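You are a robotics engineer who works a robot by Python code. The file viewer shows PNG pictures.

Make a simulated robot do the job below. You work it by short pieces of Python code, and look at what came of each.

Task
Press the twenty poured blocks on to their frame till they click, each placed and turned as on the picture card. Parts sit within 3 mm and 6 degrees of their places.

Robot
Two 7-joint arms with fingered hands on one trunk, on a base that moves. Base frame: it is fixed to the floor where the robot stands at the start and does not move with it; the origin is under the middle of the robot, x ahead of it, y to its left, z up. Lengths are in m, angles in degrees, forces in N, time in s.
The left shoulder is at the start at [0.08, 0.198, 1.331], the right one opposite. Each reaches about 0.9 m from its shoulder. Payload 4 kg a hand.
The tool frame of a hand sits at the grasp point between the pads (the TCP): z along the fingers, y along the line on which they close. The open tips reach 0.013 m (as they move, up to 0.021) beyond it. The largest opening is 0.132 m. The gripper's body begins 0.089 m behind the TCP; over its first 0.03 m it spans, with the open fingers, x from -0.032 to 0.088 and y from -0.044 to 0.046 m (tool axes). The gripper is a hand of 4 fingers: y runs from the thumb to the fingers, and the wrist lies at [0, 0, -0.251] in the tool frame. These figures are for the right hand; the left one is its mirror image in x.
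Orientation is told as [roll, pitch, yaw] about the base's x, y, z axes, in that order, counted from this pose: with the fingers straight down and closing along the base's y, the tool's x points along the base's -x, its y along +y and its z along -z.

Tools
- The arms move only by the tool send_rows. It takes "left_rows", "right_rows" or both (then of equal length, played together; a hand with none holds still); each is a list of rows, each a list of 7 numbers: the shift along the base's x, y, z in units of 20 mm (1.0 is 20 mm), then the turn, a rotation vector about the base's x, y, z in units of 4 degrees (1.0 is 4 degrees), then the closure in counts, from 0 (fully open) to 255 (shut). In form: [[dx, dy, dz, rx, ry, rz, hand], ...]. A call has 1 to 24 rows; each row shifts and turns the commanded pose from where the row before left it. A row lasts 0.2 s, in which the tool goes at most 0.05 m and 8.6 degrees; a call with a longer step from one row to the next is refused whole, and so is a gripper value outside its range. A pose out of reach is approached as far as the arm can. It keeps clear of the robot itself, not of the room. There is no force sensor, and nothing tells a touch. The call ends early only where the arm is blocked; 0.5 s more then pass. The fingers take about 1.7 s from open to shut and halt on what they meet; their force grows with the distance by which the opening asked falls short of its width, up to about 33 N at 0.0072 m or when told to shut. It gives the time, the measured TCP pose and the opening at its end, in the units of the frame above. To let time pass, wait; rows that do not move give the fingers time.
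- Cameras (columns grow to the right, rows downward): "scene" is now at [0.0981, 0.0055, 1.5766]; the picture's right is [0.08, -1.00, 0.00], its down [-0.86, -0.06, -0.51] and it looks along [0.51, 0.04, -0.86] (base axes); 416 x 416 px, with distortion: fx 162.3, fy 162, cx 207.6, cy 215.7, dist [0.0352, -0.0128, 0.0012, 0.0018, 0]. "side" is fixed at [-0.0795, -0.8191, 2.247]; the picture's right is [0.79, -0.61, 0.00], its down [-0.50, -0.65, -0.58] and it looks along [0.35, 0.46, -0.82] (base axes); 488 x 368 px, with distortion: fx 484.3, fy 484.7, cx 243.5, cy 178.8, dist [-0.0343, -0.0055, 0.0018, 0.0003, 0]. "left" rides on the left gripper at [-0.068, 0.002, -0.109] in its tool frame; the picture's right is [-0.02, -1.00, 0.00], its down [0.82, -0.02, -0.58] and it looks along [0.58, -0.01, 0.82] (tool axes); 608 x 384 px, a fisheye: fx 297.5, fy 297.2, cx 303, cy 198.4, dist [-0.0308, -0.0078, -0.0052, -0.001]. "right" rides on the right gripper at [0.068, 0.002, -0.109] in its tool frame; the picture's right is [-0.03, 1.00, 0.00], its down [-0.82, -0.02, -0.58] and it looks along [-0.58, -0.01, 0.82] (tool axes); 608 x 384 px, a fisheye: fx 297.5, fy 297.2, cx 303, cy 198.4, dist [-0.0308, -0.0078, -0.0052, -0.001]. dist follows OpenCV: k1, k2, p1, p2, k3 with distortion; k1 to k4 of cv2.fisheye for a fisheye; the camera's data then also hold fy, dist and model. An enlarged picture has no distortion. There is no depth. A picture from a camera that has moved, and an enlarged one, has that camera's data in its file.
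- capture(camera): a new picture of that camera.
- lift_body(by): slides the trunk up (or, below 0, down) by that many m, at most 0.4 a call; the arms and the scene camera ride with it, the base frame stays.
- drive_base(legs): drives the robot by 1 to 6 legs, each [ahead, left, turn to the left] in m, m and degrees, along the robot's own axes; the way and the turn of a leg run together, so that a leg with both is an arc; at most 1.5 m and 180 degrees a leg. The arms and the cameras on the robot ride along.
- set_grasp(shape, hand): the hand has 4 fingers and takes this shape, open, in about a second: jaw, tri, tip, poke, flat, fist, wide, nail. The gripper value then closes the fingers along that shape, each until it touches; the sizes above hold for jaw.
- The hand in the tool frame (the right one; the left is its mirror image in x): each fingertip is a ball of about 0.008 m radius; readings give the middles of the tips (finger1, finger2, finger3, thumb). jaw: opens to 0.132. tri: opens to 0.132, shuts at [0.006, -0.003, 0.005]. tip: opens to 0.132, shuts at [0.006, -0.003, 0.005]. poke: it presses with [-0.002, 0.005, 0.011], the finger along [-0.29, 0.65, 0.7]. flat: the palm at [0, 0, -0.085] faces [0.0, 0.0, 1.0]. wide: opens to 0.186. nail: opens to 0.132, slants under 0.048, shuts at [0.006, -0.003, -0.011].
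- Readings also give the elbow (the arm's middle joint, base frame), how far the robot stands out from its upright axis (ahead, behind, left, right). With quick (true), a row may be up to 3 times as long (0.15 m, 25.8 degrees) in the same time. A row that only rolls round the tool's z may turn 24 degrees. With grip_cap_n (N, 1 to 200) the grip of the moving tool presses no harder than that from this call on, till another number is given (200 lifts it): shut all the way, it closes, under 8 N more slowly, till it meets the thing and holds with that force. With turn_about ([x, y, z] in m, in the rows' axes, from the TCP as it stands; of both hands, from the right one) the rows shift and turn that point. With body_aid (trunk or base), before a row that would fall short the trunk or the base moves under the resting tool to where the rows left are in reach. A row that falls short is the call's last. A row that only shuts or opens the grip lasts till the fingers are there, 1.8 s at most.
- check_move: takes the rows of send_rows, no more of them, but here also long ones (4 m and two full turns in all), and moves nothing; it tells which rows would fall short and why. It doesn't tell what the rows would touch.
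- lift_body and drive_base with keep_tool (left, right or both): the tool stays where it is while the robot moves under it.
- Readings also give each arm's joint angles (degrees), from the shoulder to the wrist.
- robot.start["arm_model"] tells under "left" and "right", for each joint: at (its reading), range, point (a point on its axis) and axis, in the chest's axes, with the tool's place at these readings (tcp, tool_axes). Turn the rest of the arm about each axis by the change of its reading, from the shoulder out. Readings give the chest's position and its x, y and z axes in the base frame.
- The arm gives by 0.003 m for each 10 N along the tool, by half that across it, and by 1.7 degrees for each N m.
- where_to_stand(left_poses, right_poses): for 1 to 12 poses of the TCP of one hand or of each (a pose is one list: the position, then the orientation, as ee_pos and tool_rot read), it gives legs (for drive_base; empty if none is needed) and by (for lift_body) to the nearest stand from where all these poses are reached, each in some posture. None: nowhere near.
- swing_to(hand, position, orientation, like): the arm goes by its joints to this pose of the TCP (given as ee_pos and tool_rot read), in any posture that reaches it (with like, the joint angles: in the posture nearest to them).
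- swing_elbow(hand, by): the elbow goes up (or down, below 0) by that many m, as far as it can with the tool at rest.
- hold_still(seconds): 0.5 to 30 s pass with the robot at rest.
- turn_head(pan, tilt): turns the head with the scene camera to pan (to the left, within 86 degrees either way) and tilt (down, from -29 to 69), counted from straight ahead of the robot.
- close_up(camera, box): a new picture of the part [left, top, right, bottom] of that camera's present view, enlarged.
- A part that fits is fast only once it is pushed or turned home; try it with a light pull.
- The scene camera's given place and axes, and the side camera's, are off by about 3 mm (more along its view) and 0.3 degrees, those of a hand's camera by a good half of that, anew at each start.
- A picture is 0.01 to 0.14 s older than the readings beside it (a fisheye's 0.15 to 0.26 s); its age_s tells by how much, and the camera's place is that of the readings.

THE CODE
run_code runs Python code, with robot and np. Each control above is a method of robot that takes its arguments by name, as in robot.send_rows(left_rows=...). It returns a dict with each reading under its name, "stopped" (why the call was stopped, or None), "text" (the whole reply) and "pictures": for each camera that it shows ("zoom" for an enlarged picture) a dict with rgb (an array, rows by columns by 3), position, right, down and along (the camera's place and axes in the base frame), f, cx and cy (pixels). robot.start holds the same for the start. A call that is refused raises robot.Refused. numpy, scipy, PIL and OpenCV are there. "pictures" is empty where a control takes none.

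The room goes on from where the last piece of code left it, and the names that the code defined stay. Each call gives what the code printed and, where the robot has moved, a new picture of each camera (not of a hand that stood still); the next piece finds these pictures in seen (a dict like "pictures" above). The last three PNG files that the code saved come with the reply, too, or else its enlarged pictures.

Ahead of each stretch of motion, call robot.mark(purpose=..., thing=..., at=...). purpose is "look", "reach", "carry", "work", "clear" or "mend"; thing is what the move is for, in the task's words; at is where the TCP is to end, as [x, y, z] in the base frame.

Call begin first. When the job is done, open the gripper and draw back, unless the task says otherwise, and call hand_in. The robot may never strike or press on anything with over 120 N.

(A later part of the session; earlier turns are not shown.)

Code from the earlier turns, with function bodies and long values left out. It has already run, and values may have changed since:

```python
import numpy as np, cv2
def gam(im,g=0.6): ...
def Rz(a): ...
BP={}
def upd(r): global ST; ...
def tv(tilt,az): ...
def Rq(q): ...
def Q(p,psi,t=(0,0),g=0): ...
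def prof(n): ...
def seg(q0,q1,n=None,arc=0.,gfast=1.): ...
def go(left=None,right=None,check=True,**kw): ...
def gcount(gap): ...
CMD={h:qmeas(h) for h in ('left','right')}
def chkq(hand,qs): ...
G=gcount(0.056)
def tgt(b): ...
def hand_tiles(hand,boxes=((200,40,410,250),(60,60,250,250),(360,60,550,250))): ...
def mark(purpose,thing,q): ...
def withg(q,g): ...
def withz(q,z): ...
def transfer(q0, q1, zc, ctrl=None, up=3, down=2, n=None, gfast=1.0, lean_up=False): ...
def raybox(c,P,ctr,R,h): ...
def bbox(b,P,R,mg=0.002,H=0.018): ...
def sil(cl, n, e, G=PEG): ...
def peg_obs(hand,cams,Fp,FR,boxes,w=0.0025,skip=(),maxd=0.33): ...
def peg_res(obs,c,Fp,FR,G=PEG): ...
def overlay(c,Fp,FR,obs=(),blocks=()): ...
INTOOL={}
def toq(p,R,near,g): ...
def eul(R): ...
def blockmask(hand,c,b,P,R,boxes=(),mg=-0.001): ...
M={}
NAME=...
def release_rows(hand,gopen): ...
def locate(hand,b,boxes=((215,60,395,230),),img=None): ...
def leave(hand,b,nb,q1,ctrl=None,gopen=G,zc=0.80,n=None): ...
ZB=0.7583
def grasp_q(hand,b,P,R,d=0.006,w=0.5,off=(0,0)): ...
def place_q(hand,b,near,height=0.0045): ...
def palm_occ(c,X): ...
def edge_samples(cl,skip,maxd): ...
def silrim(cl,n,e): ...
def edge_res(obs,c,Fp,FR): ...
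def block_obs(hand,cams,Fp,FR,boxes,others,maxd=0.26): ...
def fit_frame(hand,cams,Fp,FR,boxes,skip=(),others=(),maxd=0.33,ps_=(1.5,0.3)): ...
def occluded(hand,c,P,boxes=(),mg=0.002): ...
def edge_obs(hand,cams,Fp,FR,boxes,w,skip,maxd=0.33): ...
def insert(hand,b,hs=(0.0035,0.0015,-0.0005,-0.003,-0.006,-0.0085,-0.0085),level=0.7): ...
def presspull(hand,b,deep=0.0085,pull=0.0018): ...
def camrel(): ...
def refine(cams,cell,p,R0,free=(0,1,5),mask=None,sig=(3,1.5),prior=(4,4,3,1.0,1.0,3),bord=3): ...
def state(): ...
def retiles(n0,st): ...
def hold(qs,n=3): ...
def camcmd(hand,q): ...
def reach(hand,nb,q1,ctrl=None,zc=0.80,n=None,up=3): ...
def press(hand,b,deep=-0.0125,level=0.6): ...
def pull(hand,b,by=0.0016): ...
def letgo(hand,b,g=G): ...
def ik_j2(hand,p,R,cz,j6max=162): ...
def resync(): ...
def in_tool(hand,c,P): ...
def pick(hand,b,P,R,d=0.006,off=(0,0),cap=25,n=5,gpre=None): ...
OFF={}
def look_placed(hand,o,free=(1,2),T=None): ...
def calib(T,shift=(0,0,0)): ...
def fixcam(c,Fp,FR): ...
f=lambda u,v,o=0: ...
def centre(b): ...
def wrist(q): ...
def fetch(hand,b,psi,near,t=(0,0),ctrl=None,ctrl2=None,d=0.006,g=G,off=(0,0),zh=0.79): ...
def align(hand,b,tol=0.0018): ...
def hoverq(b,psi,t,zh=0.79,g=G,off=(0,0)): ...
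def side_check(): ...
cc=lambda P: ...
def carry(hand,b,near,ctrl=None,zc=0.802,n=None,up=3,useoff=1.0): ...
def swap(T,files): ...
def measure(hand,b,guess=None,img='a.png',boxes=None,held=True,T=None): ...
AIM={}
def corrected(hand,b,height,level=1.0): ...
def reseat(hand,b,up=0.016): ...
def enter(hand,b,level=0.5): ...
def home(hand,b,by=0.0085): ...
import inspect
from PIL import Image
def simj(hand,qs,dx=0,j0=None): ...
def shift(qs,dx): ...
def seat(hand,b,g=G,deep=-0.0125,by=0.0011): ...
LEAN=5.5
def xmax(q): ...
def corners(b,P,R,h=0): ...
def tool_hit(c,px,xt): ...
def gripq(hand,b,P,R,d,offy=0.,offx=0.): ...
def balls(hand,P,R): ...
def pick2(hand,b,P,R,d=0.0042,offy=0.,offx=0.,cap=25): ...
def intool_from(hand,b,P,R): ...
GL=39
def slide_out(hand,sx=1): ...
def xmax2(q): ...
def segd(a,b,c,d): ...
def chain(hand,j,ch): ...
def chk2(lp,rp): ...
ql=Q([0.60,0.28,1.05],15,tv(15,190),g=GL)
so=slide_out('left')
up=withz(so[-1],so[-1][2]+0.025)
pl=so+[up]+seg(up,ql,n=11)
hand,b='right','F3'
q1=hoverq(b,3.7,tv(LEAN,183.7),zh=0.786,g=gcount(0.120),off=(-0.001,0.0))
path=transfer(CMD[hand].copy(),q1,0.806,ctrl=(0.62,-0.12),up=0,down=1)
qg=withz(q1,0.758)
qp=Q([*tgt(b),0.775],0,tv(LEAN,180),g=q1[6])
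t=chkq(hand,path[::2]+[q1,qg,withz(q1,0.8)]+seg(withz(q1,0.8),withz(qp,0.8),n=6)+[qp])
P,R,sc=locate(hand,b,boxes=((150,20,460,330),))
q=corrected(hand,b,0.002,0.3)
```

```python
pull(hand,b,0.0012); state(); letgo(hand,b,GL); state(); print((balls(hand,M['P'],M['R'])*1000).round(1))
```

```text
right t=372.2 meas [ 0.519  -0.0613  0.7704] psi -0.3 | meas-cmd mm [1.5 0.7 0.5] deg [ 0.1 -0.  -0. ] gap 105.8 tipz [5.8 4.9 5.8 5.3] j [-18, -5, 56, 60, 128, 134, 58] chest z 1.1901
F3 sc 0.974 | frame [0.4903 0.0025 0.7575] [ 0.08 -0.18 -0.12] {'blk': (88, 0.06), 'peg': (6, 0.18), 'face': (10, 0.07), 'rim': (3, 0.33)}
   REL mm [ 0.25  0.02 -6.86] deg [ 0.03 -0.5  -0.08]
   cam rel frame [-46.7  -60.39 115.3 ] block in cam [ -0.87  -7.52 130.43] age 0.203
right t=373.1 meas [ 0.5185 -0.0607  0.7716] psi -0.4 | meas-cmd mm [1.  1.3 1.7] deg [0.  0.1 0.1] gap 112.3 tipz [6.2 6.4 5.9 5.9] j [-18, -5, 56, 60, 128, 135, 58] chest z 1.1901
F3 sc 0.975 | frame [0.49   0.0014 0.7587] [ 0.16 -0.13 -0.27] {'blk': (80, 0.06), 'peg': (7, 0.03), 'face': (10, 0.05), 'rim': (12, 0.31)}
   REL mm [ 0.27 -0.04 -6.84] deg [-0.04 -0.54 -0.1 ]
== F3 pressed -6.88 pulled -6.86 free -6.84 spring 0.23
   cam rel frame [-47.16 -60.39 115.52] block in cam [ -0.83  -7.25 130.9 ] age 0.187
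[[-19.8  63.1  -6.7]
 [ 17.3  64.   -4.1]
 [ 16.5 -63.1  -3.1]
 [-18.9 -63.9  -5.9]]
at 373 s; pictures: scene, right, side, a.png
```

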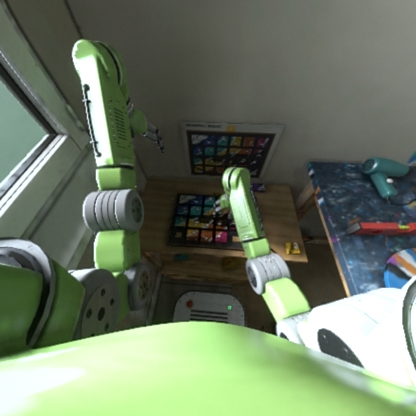

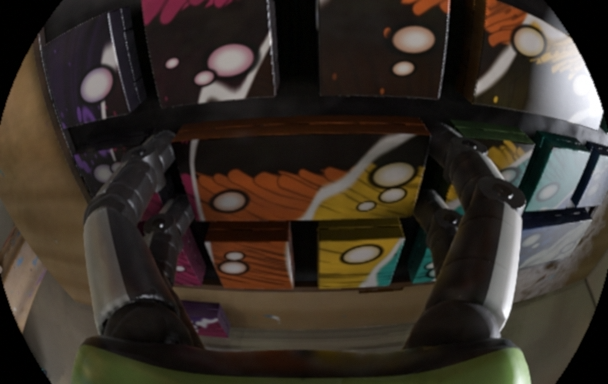

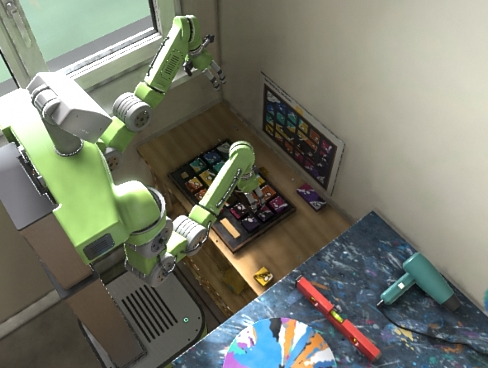

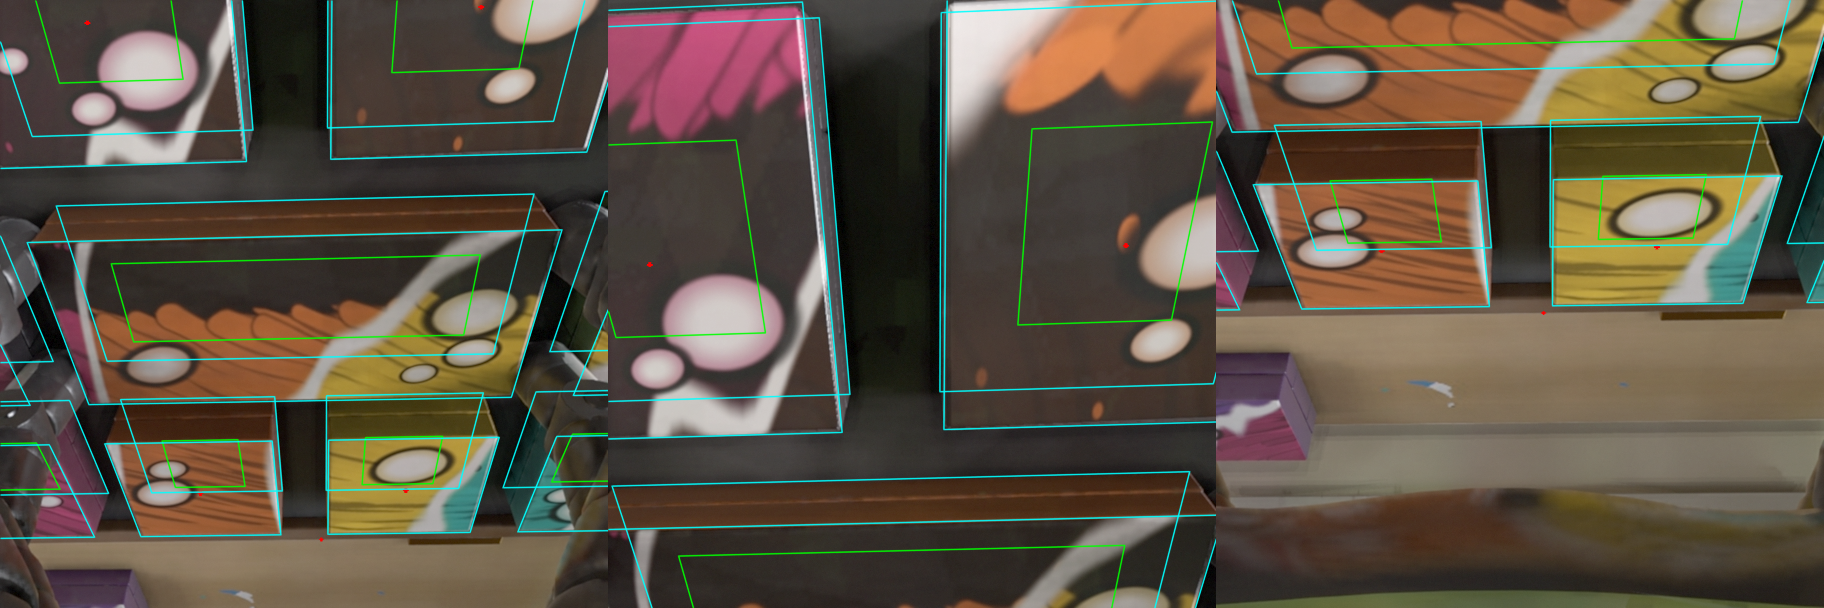

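```python
hand,b='right','F4'
q1=hoverq(b,-0.7,tv(LEAN,179.3),zh=0.786,g=gcount(0.120),off=(-0.001,0.0))
so=slide_out(hand); path=so+transfer(so[-1],q1,0.799,ctrl=(0.64,-0.13),up=1,down=1)
print(len(path),max(xmax2(q) for q in path))
qg=withz(q1,0.758); qp=Q([*tgt(b),0.765],0,tv(LEAN,180),g=q1[6])
pp=path[::2]+[q1,qg,withz(q1,0.8)]+seg(withz(q1,0.8),withz(qp,0.8),n=6)+[qp]
t=chkq(hand,pp); print(t); r=simj(hand,pp); print(r[-2][0].round(),r[-1][0].round())
assert 'every' in t
mark('reach',NAME[b],q1); go(right=hold(path,2))
P,R,sc=locate(hand,b,boxes=((165,20,445,300),),img='l.png'); print((balls(hand,P,R)*1000).round(1))
T=side_check()
```

```text
14 0.7348236041930526
every row is in reach
[-14. -42.  73.  86. 119. 147.  44.] [-14. -39.  65.  88. 125. 139.  50.]
right t=376.3 meas [ 0.7078 -0.2013  0.7866] psi -0.6 | meas-cmd mm [2.2 0.5 0.6] deg [ 0.1 -0.3  0. ] gap 120.0 tipz [6.6 5.1 5.1 4.9] j [0, 48, 22, 25, 145, 108, 56] chest z 1.1859
F4 at [ 0.7085 -0.202   0.7581] d [ 1.4 -0.2] yaw -0.7 (-0.7) sc 0.984
[[-16.7  67.9  19.9]
 [ 18.5  67.7  24.8]
 [ 18.6 -67.8  25.5]
 [-18.4 -69.1  22.1]]
R5 [-0.72 -0.71] 0.1 (0.99)
R0 [-0.95 -0.6 ] 0.5 (0.99)
R3 [-0.5  -0.73] 0.1 (0.93)
R2 [-0.86 -0.77] -0.1 (1.00)
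L6 [-0.8 -0.7] 0.1 (1.00)
L5 [-0.27 -0.9 ] 0.2 (0.99)
L2 [-0.51 -1.08] -0.1 (0.99)
R1 [-0.36 -1.15] -0.2 (0.96)
F1 [-0.36 -1.25] 0.2 (0.98)
at 376 s; pictures: scene, right, side, l.png
```

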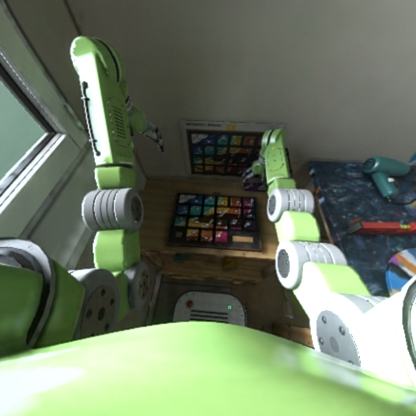

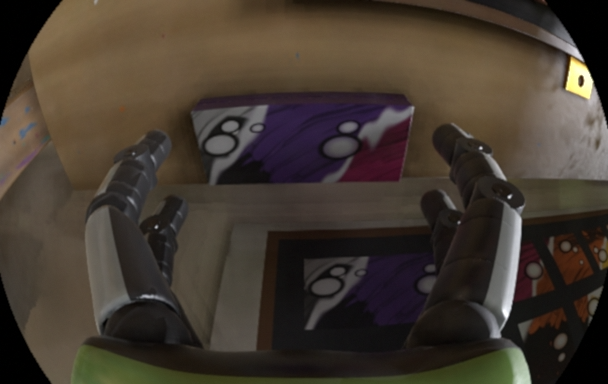

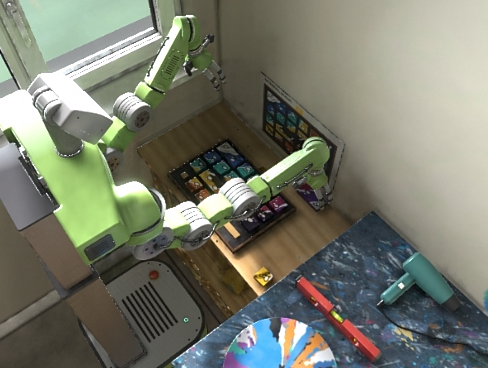

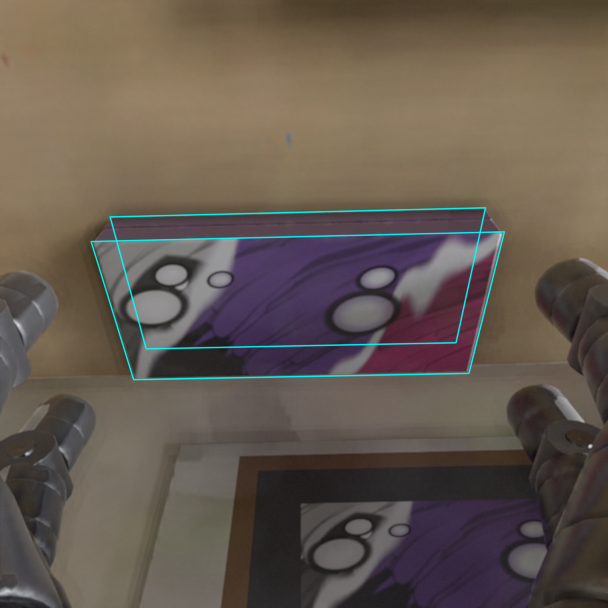

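```python
pick2(hand,b,P,R,d=0.004,offx=-0.0005)
P,R,sc=locate(hand,b,boxes=((150,20,460,330),)); print((balls(hand,P,R)*1000).round(1)); assert sc>0.9; intool_from(hand,b,P,R); print(INTOOL[b][0])
carry(hand,b,0,useoff=0.3); state(); print((balls(hand,M['P'],M['R'])*1000).round(1))
```

```text
block in command coordinates [ 0.7054 -0.2018  0.7577] dyaw -0.13
right t=378.5 meas [ 0.7061 -0.2012  0.7582] psi -0.6 | meas-cmd mm [ 1.7  0.6 -0.5] deg [ 0.2 -0.3  0. ] gap 106.8 tipz [6.  6.  5.2 5.5] j [0, 48, 18, 25, 147, 104, 58] chest z 1.1859
F4 at [ 0.7077 -0.2019  0.7577] d [ 0.7 -0. ] yaw -0.6 (-0.7) sc 0.972
[[-18.9  61.1  -7.1]
 [ 17.6  60.7  -3.6]
 [ 16.8 -60.9  -2.2]
 [-19.7 -60.8  -6. ]]
[-7.63876496e-04 -7.03318750e-05  1.07332863e-03]
right t=382.3 meas [ 0.3936 -0.126   0.781 ] psi -0.1 | meas-cmd mm [ 1.7 -0.3 -0.7] deg [-0.1 -0.   0. ] gap 106.1 tipz [6.  6.  5.2 5.5] j [-14, -42, 72, 85, 124, 141, 49] chest z 1.1902
F4 sc 0.835 | frame [0.4894 0.0019 0.7583] [ 0.06  0.01 -0.07] {'blk': (40, 0.02), 'peg': (2, 0.3), 'rim': (39, 0.14)}
   REL mm [ 1.81 -0.01  5.  ] deg [ 0.14 -0.66 -0.  ]
   in tool [-1.1 -0.2  1.2]
   cam rel frame [-174.09 -125.4   126.56] block in cam [ -0.27  -7.74 130.47] age 0.204
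[[-19.2  61.3  -7. ]
 [ 17.2  60.9  -3.9]
 [ 16.5 -60.8  -2.1]
 [-20.1 -60.6  -5.5]]
at 382 s; pictures: scene, right, side, a.png
```

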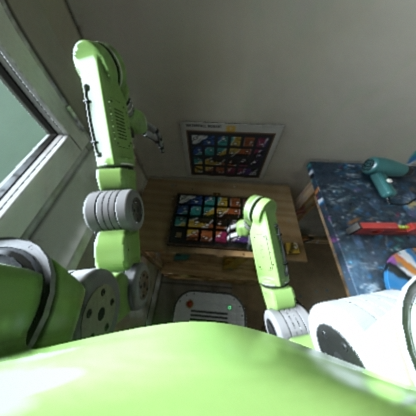

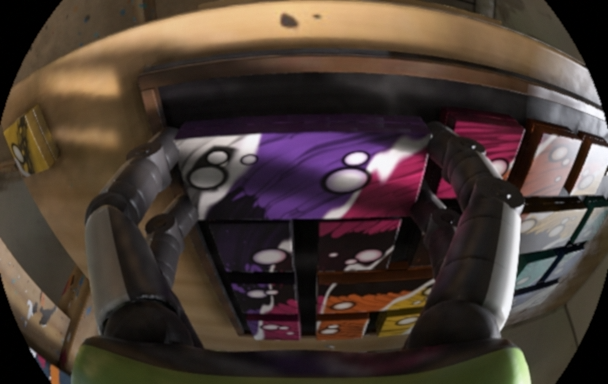

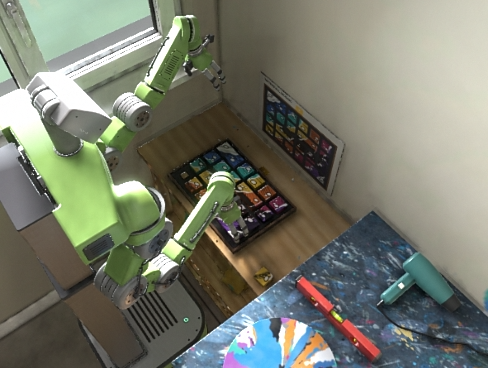

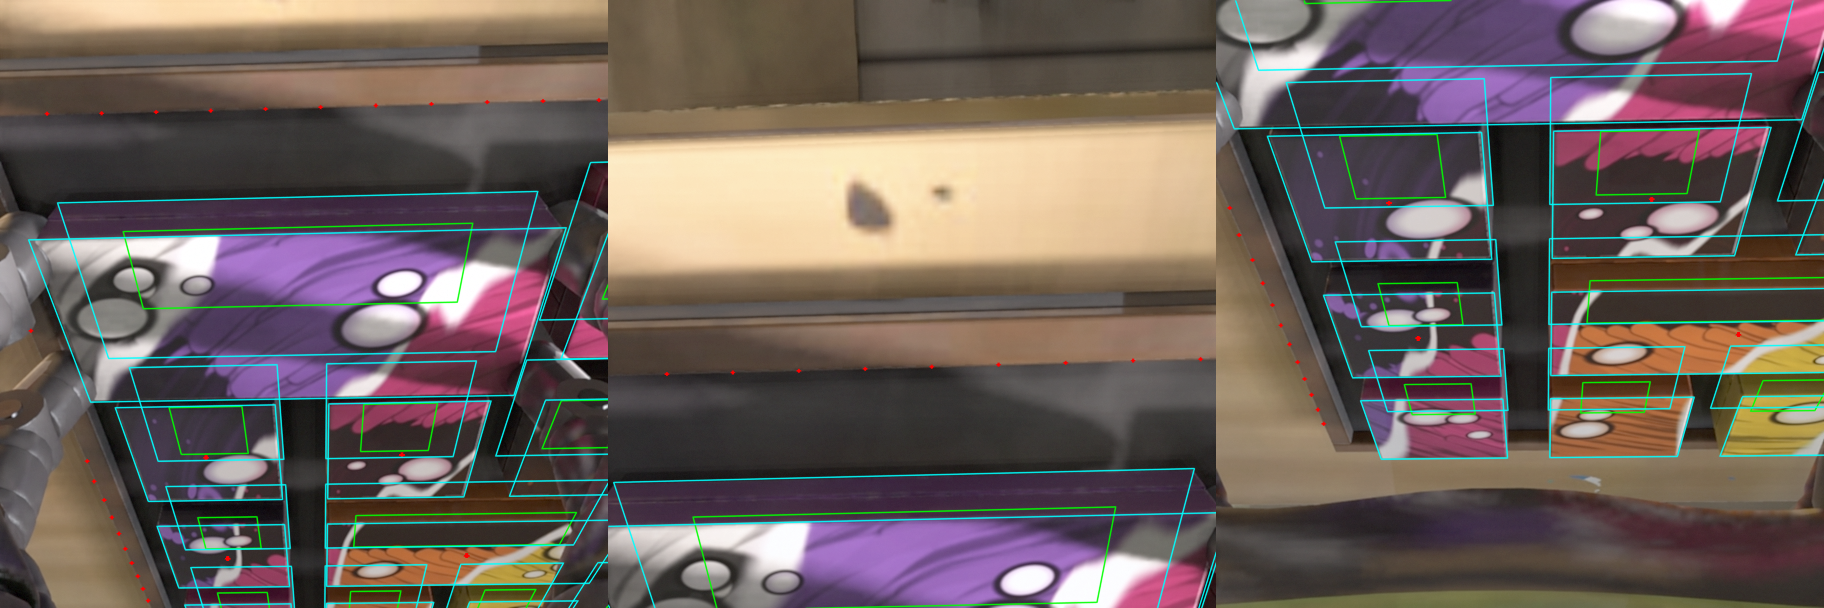

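```python
exec(inspect.getsource(press).replace("M['sc']>0.9","M['sc']>0.75"))
q=corrected(hand,b,0.002,0.2); mark('carry',NAME[b],q); go(right=hold(seg(CMD[hand],q,n=2),2)); measure(hand,b); state()
assert np.abs(M['rel'][:2]).max()<0.0016
press(hand,b,deep=-0.0135,level=0.1); state()
```

```text
right t=383.2 meas [ 0.3912 -0.125   0.779 ] psi -0.1 | meas-cmd mm [1.  0.7 0.3] deg [-0.1  0.  -0.1] gap 106.1 tipz [6.  6.  5.2 5.5] j [-14, -42, 71, 85, 124, 140, 50] chest z 1.1902
F4 sc 0.835 | frame [0.4901 0.0019 0.7587] [ 0.1   0.05 -0.09] {'blk': (40, 0.02), 'peg': (3, 0.25), 'rim': (39, 0.11)}
   REL mm [0.08 0.33 1.53] deg [ 0.06 -0.64  0.02]
   cam rel frame [-175.76 -125.06  123.14] block in cam [ -0.27  -7.73 130.48] age 0.204
right t=384.7 meas [ 0.3919 -0.1254  0.7698] psi -0.2 | meas-cmd mm [1.8 0.6 6.1] deg [-0.2  0.  -0.1] gap 106.2 tipz [6.  6.  5.2 5.5] j [-14, -41, 69, 85, 126, 138, 51] chest z 1.1896
F4 sc 0.836 | frame [0.4909 0.0014 0.7581] [ 0.07  0.28 -0.12] {'blk': (48, 0.03), 'peg': (2, 0.14), 'rim': (36, 0.12)}
   REL mm [-0.1   0.01 -6.51] deg [ 0.08 -0.24 -0.01]
   cam rel frame [-176.05 -125.58  114.29] block in cam [ -0.14  -7.37 130.  ] age 0.204
at 385 s; pictures: scene, right, side, a.png
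```

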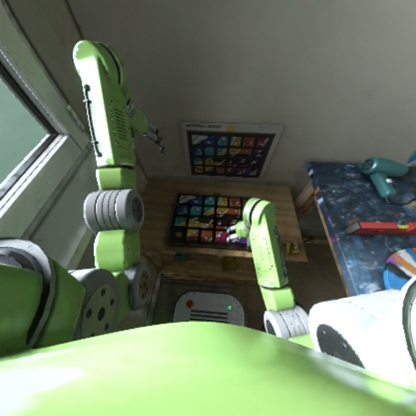

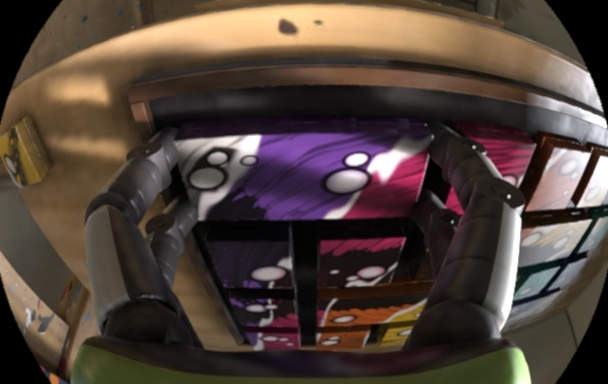

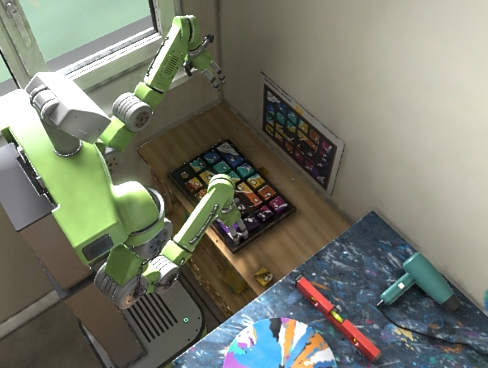

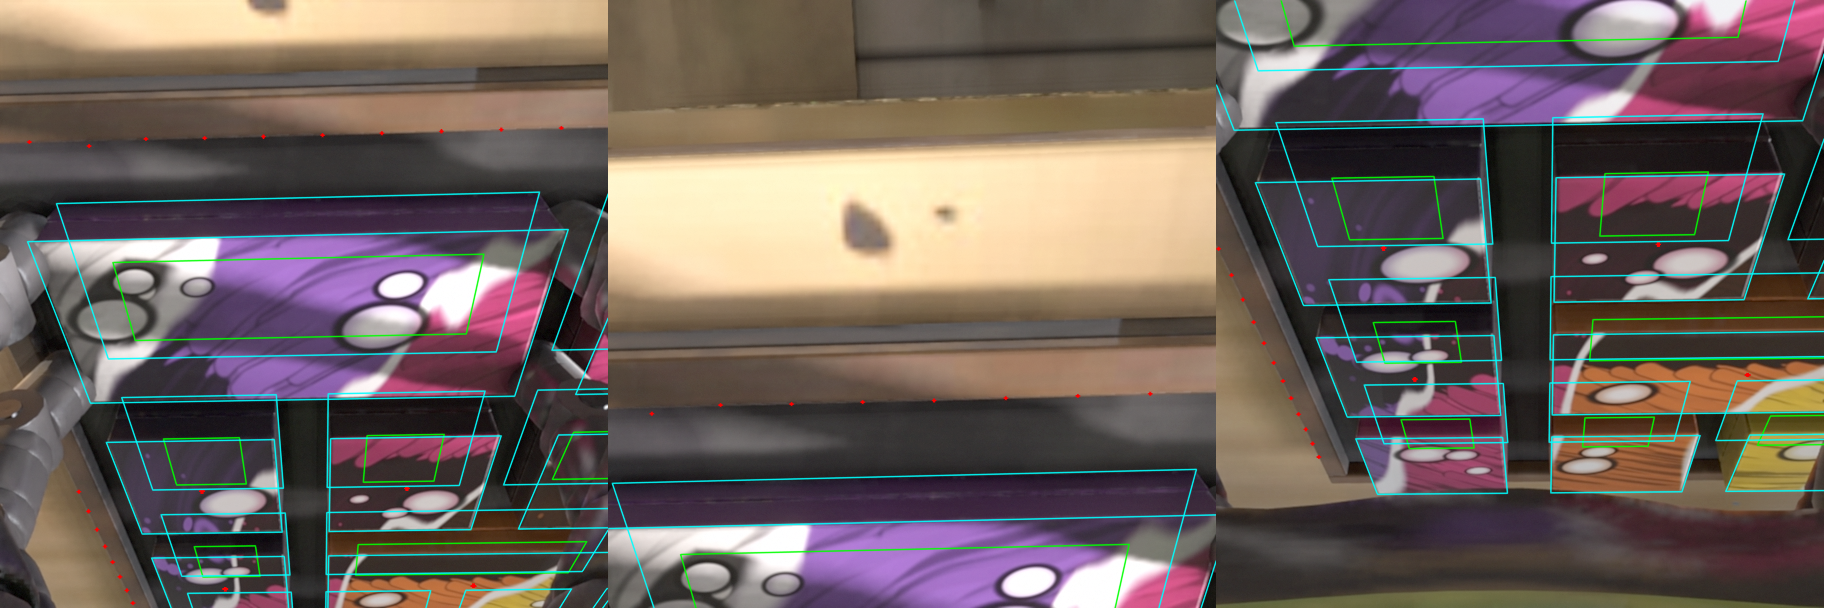

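```python
pull(hand,b,0.0013); state(); letgo(hand,b,GL); state(); print((balls(hand,M['P'],M['R'])*1000).round(1))
```

```text
right t=385.8 meas [ 0.3918 -0.1254  0.7708] psi -0.2 | meas-cmd mm [ 1.7  0.6 -0.3] deg [-0.2  0.1  0.1] gap 106.2 tipz [6.  6.  5.2 5.5] j [-14, -41, 69, 85, 125, 139, 50] chest z 1.1900
F4 sc 0.837 | frame [0.4895 0.0015 0.7584] [ 0.04  0.07 -0.06] {'blk': (48, 0.04), 'peg': (2, 0.15), 'rim': (37, 0.14)}
   REL mm [-0.11  0.05 -6.6 ] deg [ 0.21 -0.23  0.05]
   cam rel frame [-175.11 -125.44  115.62] block in cam [ -0.23  -7.76 130.52] age 0.204
right t=386.7 meas [ 0.3918 -0.1254  0.771 ] psi -0.1 | meas-cmd mm [ 1.7  0.6 -0.1] deg [-0.1  0.   0. ] gap 112.0 tipz [6.6 5.8 4.5 6.2] j [-14, -41, 70, 85, 125, 139, 50] chest z 1.1901
F4 sc 0.838 | frame [0.4884 0.0011 0.7576] [-0.    0.07 -0.07] {'blk': (40, 0.03), 'peg': (2, 0.2), 'rim': (38, 0.14)}
   REL mm [-0.03  0.1  -6.66] deg [ 0.15 -0.32 -0.02]
== F4 pressed -6.51 pulled -6.60 free -6.66 spring 0.66
   cam rel frame [-175.21 -125.17  116.29] block in cam [ -0.4   -8.36 131.16] age 0.188
[[-18.   63.3  -6.4]
 [ 17.3  64.5  -2.5]
 [ 17.3 -63.   -0.2]
 [-19.3 -63.2  -5.1]]
at 387 s; pictures: scene, right, side, a.png
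```

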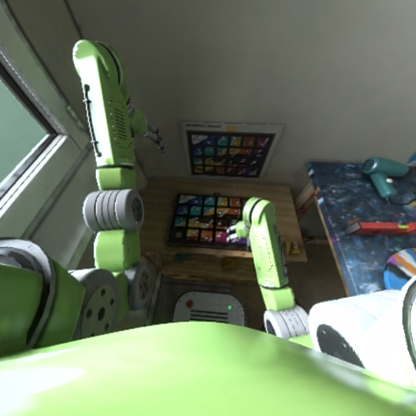

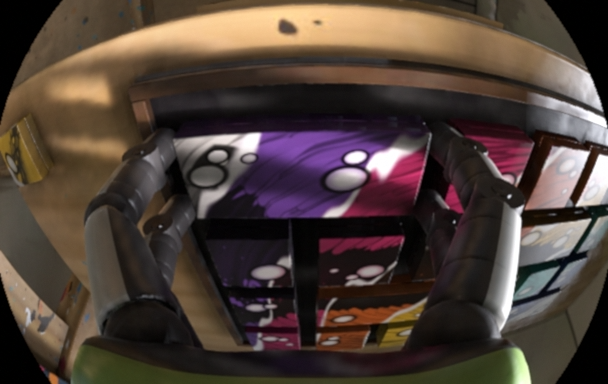

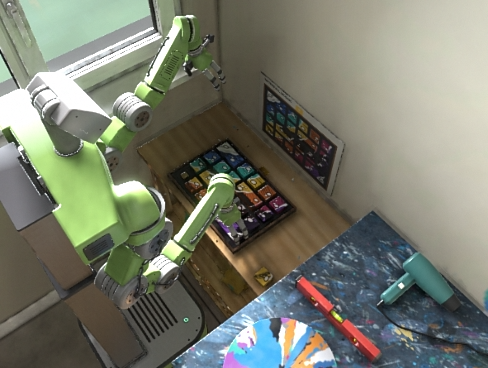

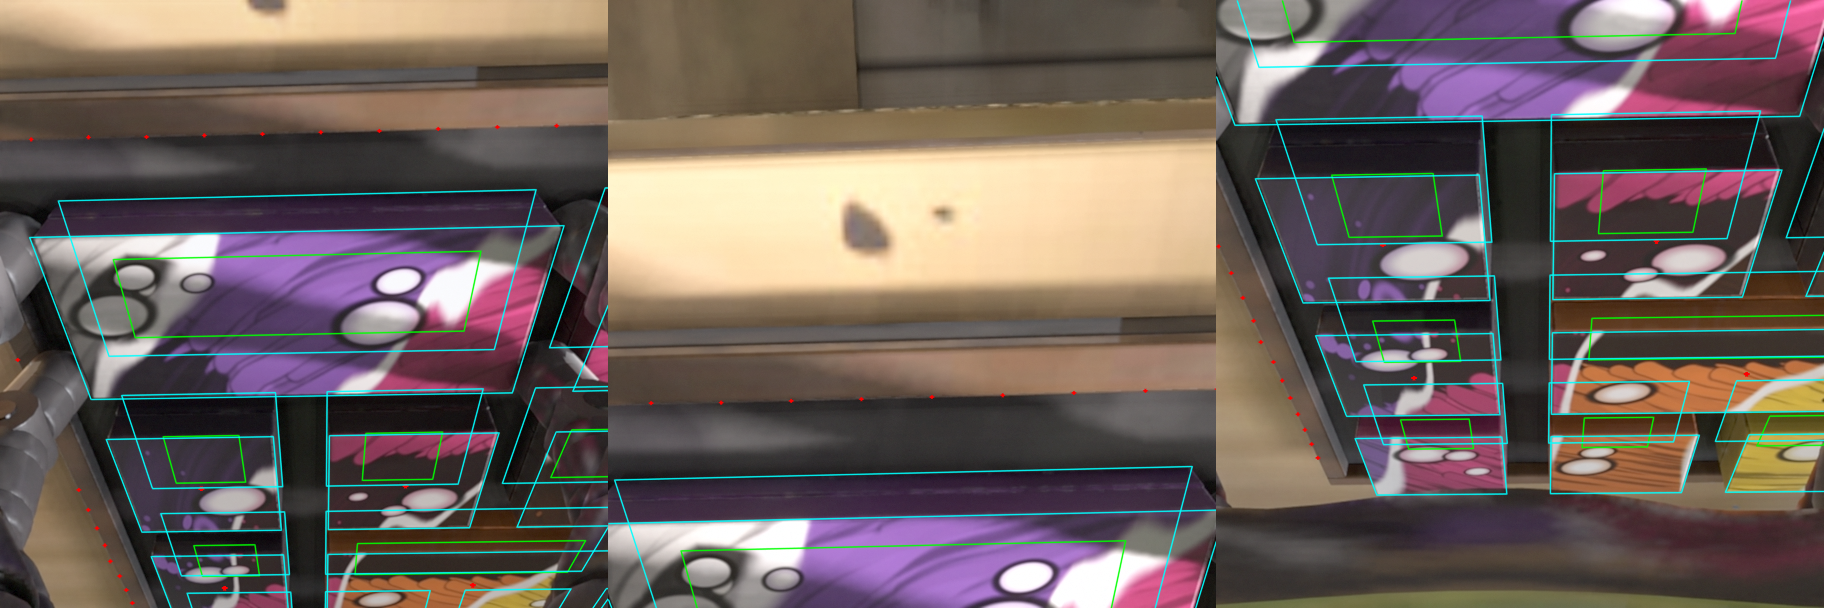

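```python
hand,b='right','R7'
q1=hoverq(b,5.9,(0,0),zh=0.792,g=G); q1[0]+=0.06
so=slide_out(hand); path=so+transfer(so[-1],q1,0.801,ctrl=(0.46,-0.22),up=1,down=1,gfast=1.3)
r=simj(hand,path); print([ (int(j[0]),int(j[1])) for j,e in r])
robot.mark(purpose='reach',thing=NAME[b],at=[round(float(v),4) for v in q1[:3]-[0.06,0,0]])
go(right=path)
r=upd(robot.drive_base(legs=[[-0.06,0,0]])); print(r.get('stopped')); resync()
P,R,sc=locate(hand,b,img='l.png'); print((balls(hand,P,R)*1000).round(1))
T=side_check()
```

```text
[(-14, -40), (-13, -39), (-13, -38), (-11, -39), (-8, -38), (-4, -36), (0, -35), (4, -34), (8, -32), (13, -31), (17, -30), (20, -29), (21, -28), (21, -28)]
right t=390.0 meas [ 0.4313 -0.3364  0.7908] psi 6.0 | meas-cmd mm [ 0.5  0.6 -1.2] deg [ 0.1  0.2 -0.2] gap 55.9 tipz [4.1 4.7 5.5 5.5] j [22, -28, 82, 56, 125, 142, 7] chest z 1.1901
None
left t=391.5 meas [0.5383 0.2799 1.0517] psi 14.7 | meas-cmd mm [0. 0. 0.] deg [0. 0. 0.] gap 112.2 tipz [4.8 6.4 5.3 5.6] j [9, 20, 88, 24, 111, 158, -153] chest z 1.1907
right t=391.5 meas [ 0.3715 -0.337   0.7927] psi 5.9 | meas-cmd mm [0. 0. 0.] deg [0. 0. 0.] gap 56.0 tipz [4.1 5.1 5.5 5.5] j [22, -28, 82, 56, 124, 142, 7] chest z 1.1907
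[-0.0571, -0.0002, 0.0]
R7 at [ 0.3721 -0.3387  0.756 ] d [ 1.3 -1.7] yaw 95.6 (95.9) sc 0.956
[[ 36.3  16.   32.1]
 [ 36.8 -19.5  31.1]
 [-34.9 -19.   30.4]
 [-35.7  16.2  30.4]]
R5 [-0.72 -0.71] 0.1 (0.99)
R0 [-0.92 -0.54] 0.6 (0.89)
R3 [-0.51 -0.73] 0.2 (0.98)
R2 [-0.86 -0.78] -0.1 (1.00)
R6 [-0.89 -0.3 ] -0.1 (0.99)
L8 [-0.59 -0.82] 0.0 (1.00)
L7 [-0.64 -0.75] -0.0 (0.99)
L4 [-0.61 -0.3 ] -0.2 (0.97)
L5 [-0.26 -0.9 ] 0.1 (1.00)
L2 [-0.51 -1.08] -0.1 (0.99)
L3 [-0.72 -0.49] 0.5 (0.99)
R1 [-0.37 -1.15] -0.3 (0.98)
R4 [-0.55 -0.43] 0.1 (0.99)
L1 [-0.71 -0.85] 0.1 (1.00)
F1 [-0.35 -1.25] 0.2 (0.99)
F2 [-0.57 -0.85] -0.2 (0.99)
F3 [-0.81 -0.72] -0.1 (0.99)
F4 [-1.05 -0.49] -0.1 (0.87)
at 392 s; pictures: scene, right, left, side, l.png
```

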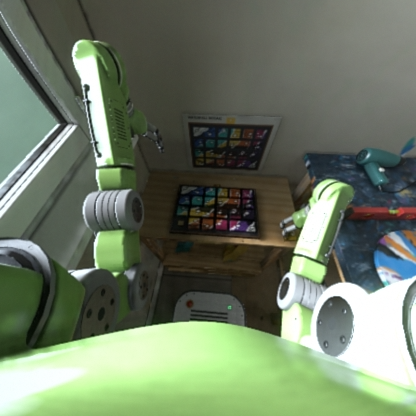

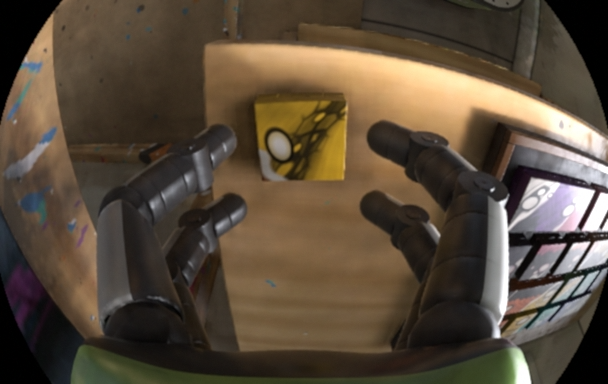

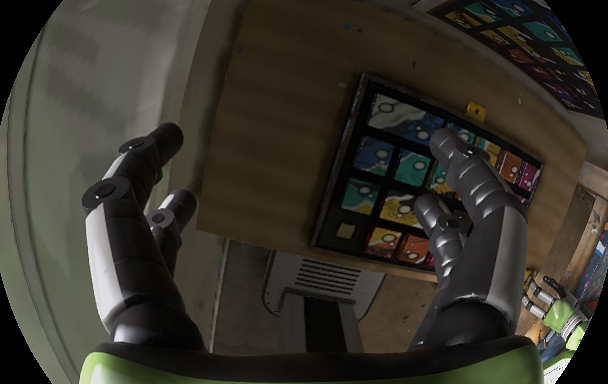

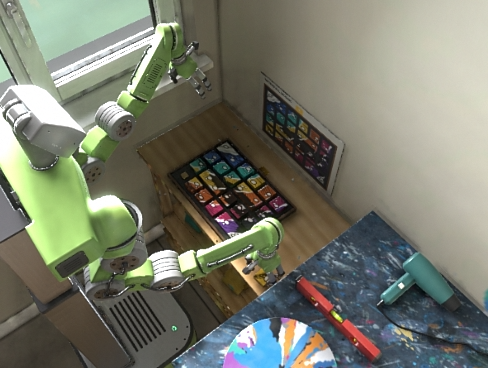

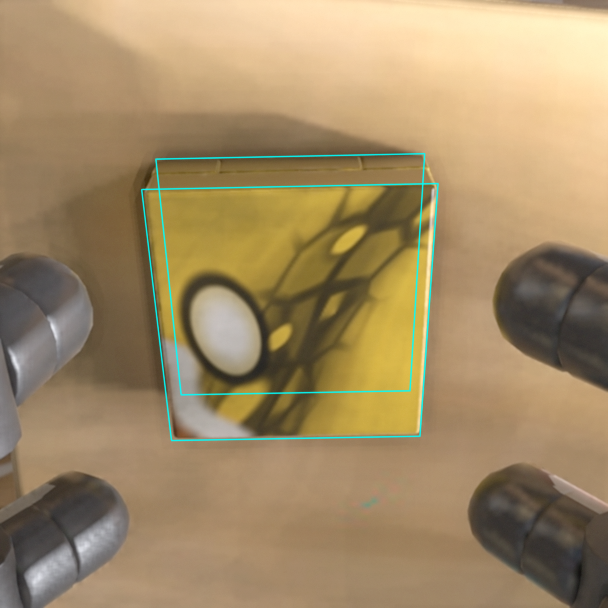

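```python
qg,Pc,yw=gripq(hand,b,P,R,0.0022); q=CMD[hand].copy(); mark('reach',NAME[b],qg)
go(right=seg(q,qg,n=4)+[qg,withg(qg,255)],grip_cap_n=20)
Rh=Rq(qg); INTOOL[b]=(Rh.T@(Pc-qg[:3]),Rh.T@Rz(yw)); OFF[hand]=Pc-np.array([*BP[b][0],ZB]); centre(b)
P,R,sc=locate(hand,b,boxes=((215,85,395,265),),img='l.png'); print((balls(hand,P,R)*1000).round(1), (in_tool(hand,M['T'][0],P)*1000).round(1))
```

```text
block in command coordinates [ 0.3702 -0.3378  0.7571] dyaw -0.32
right t=394.0 meas [ 0.3714 -0.3369  0.7597] psi 5.3 | meas-cmd mm [ 1.2  1.  -0.2] deg [-0.3 -0.   0.2] gap 42.9 tipz [5.1 5.3 4.9 4.7] j [22, -26, 75, 58, 129, 137, 11] chest z 1.1903
R7 at [ 0.3711 -0.3366  0.7577] d [0.4 0.4] yaw 94.9 (95.9) sc 0.938
[[ 29.4  16.6  -3.8]
 [ 28.6 -18.8  -4.1]
 [-28.2 -19.   -3.9]
 [-27.9  16.2  -3.6]] [1.1 0.3 1.1]
at 394 s; pictures: scene, right, side, l.png
```

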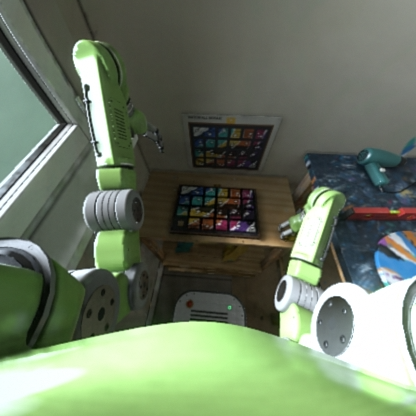

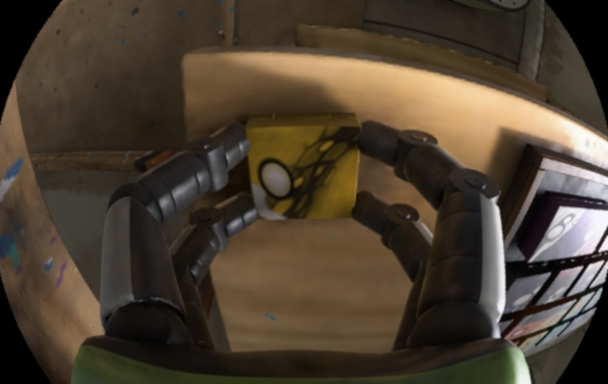

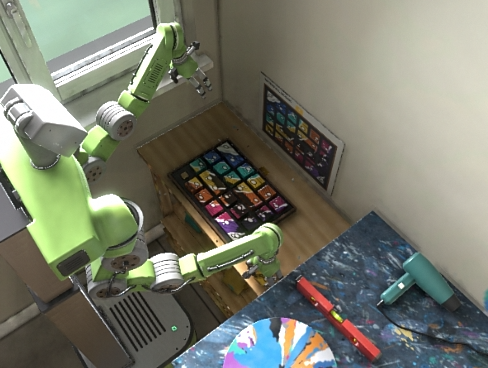

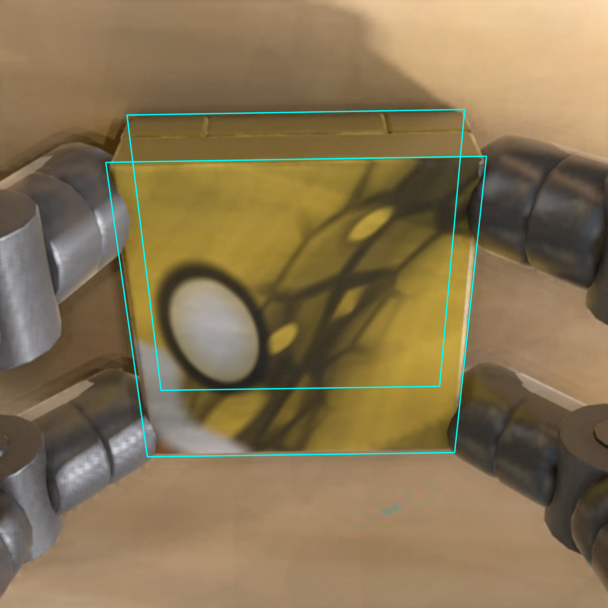

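```python
intool_from(hand,b,P,R)
carry(hand,b,-90,ctrl=(0.425,-0.10),zc=0.804,useoff=0.3); state(); print((balls(hand,M['P'],M['R'])*1000).round(1))
```

```text
right t=398.9 meas [0.3936 0.1622 0.7818] psi -89.5 | meas-cmd mm [0.9 1.2 0.2] deg [ 0.1 -0.2 -0. ] gap 42.9 tipz [5.1 5.3 4.9 4.7] j [-44, 21, 32, 58, 124, 143, 167] chest z 1.1903
R7 sc 0.946 | frame [4.880e-01 2.000e-04 7.582e-01] [ 0.07 -0.32 -0.18] {'blk': (40, 0.03), 'rim': (33, 0.08)}
   REL mm [3.02 1.89 4.9 ] deg [-0.04  0.42 -0.07]
   in tool [1.3 0.3 1. ]
   cam rel frame [-92.01 229.05 133.45] block in cam [  0.4   -9.04 129.03] age 0.206
[[ 29.3  16.5  -3.9]
 [ 28.8 -18.9  -4.1]
 [-28.  -19.4  -4. ]
 [-28.   15.8  -3.8]]
at 399 s; pictures: scene, right, side, a.png
```

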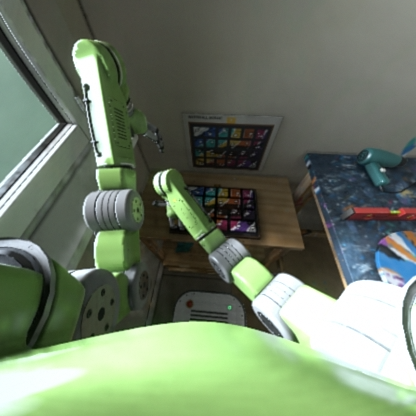

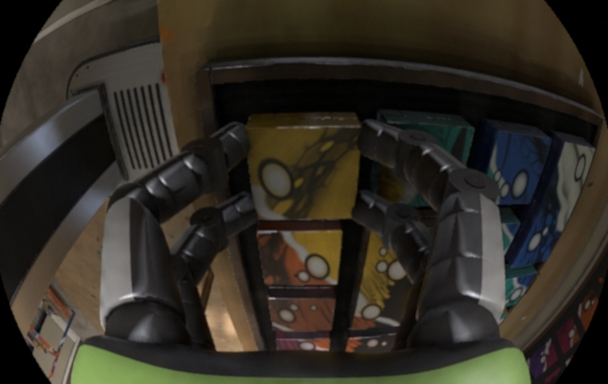

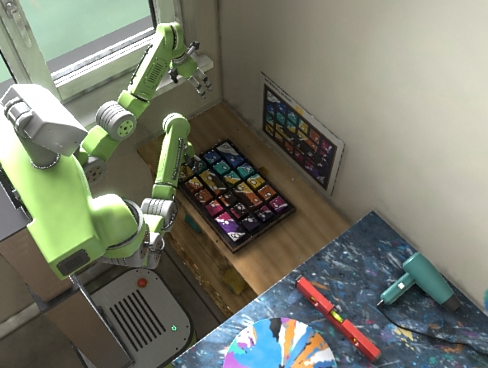

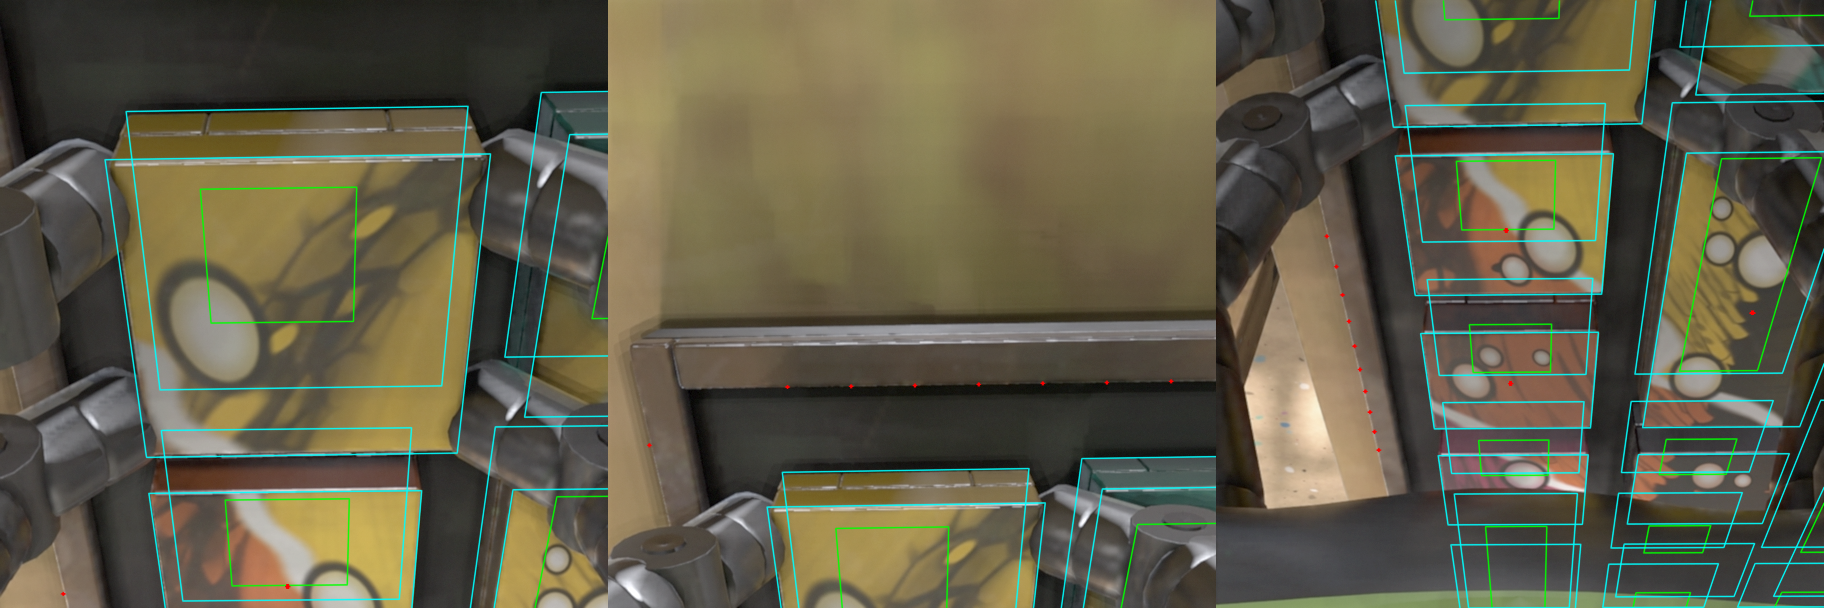

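```python
AIM['R7']=np.array([0.0,0.0003])
q=corrected(hand,b,0.002,0.5); mark('carry',NAME[b],q); go(right=hold(seg(CMD[hand],q,n=2),2)); measure(hand,b); state()
```

```text
right t=399.8 meas [0.3918 0.1597 0.7786] psi -89.5 | meas-cmd mm [ 2.2  0.3 -0.1] deg [-0.  -0.2  0.2] gap 42.9 tipz [5.1 5.3 4.9 4.7] j [-44, 20, 32, 58, 124, 143, 168] chest z 1.1903
R7 sc 0.945 | frame [0.4879 0.0011 0.7586] [ 0.   -0.14 -0.09] {'blk': (40, 0.03), 'rim': (34, 0.08)}
   REL mm [ 0.29 -0.31  1.17] deg [-0.02  0.23 -0.08]
   cam rel frame [-95.19 226.77 129.69] block in cam [  0.4   -9.03 128.97] age 0.206
at 400 s; pictures: scene, right, side, a.png
```

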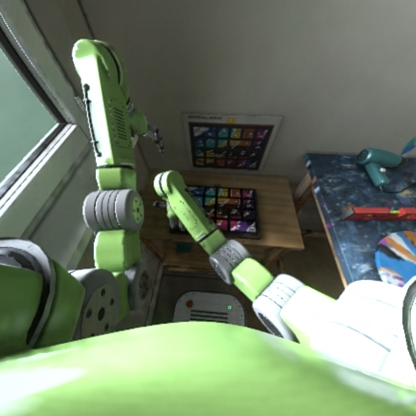

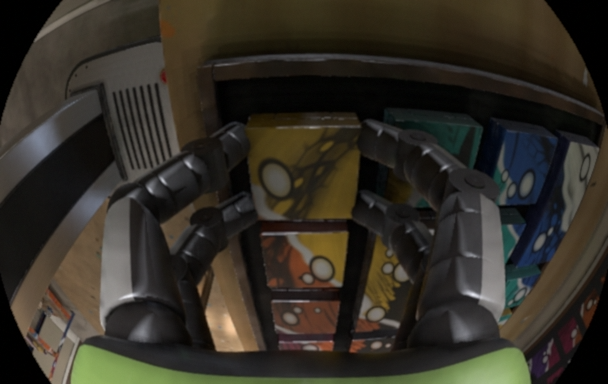

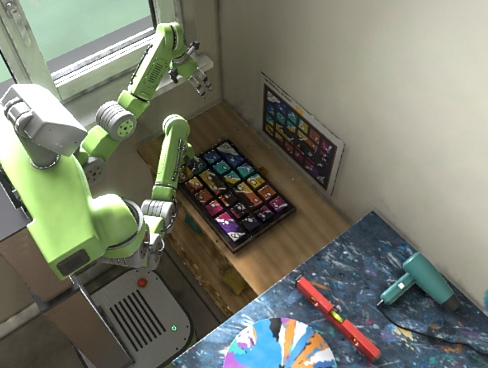

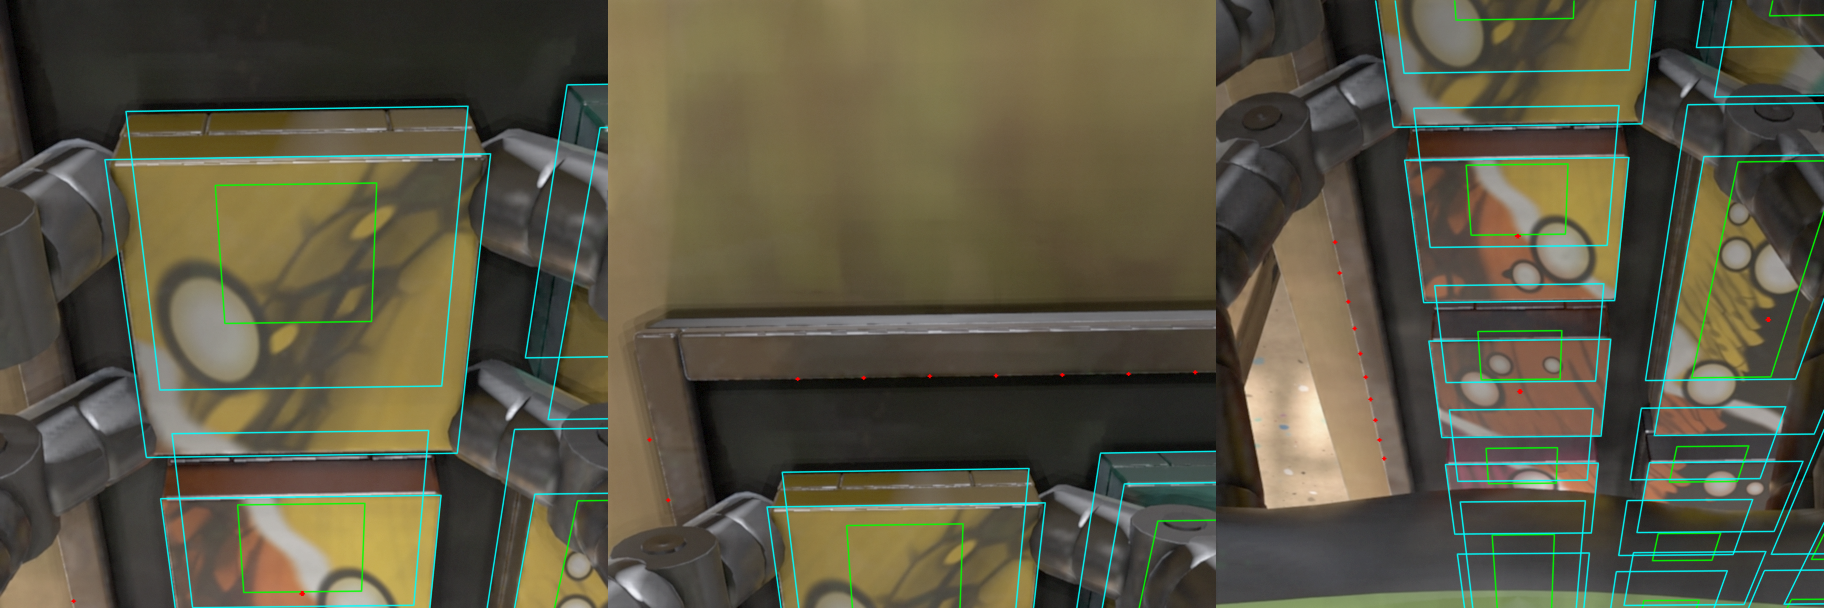

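```python
qs=[corrected(hand,b,h,0.3) for h in (0.0005,-0.0015,-0.0032)]; mark('carry',NAME[b],qs[-1])
go(right=hold(qs,3)); measure(hand,b); state(); print((balls(hand,M['P'],M['R'])*1000).round(1))
Tz=hand_tiles(hand,((330,100,450,220),)); Image.fromarray(gam(Tz[0]['rgb'])).save('b.png')
```

```text
right t=401.1 meas [0.3916 0.1599 0.7737] psi -89.5 | meas-cmd mm [ 2.3 -0.1 -0.7] deg [-0.1 -0.2  0.2] gap 42.9 tipz [5.1 5.3 4.9 4.7] j [-44, 21, 31, 59, 125, 142, 168] chest z 1.1903
R7 sc 0.945 | frame [0.4891 0.0021 0.7593] [ 0.06 -0.27 -0.05] {'blk': (40, 0.05), 'rim': (33, 0.08)}
   REL mm [-0.01  0.61 -2.72] deg [-0.14  0.31 -0.17]
   cam rel frame [-95.39 227.81 125.94] block in cam [  0.32  -9.04 129.13] age 0.206
[[ 29.1  16.5  -3.8]
 [ 28.6 -18.9  -4. ]
 [-28.2 -19.3  -4. ]
 [-28.2  15.9  -3.7]]
at 401 s; pictures: scene, right, side, a.png, b.png
```

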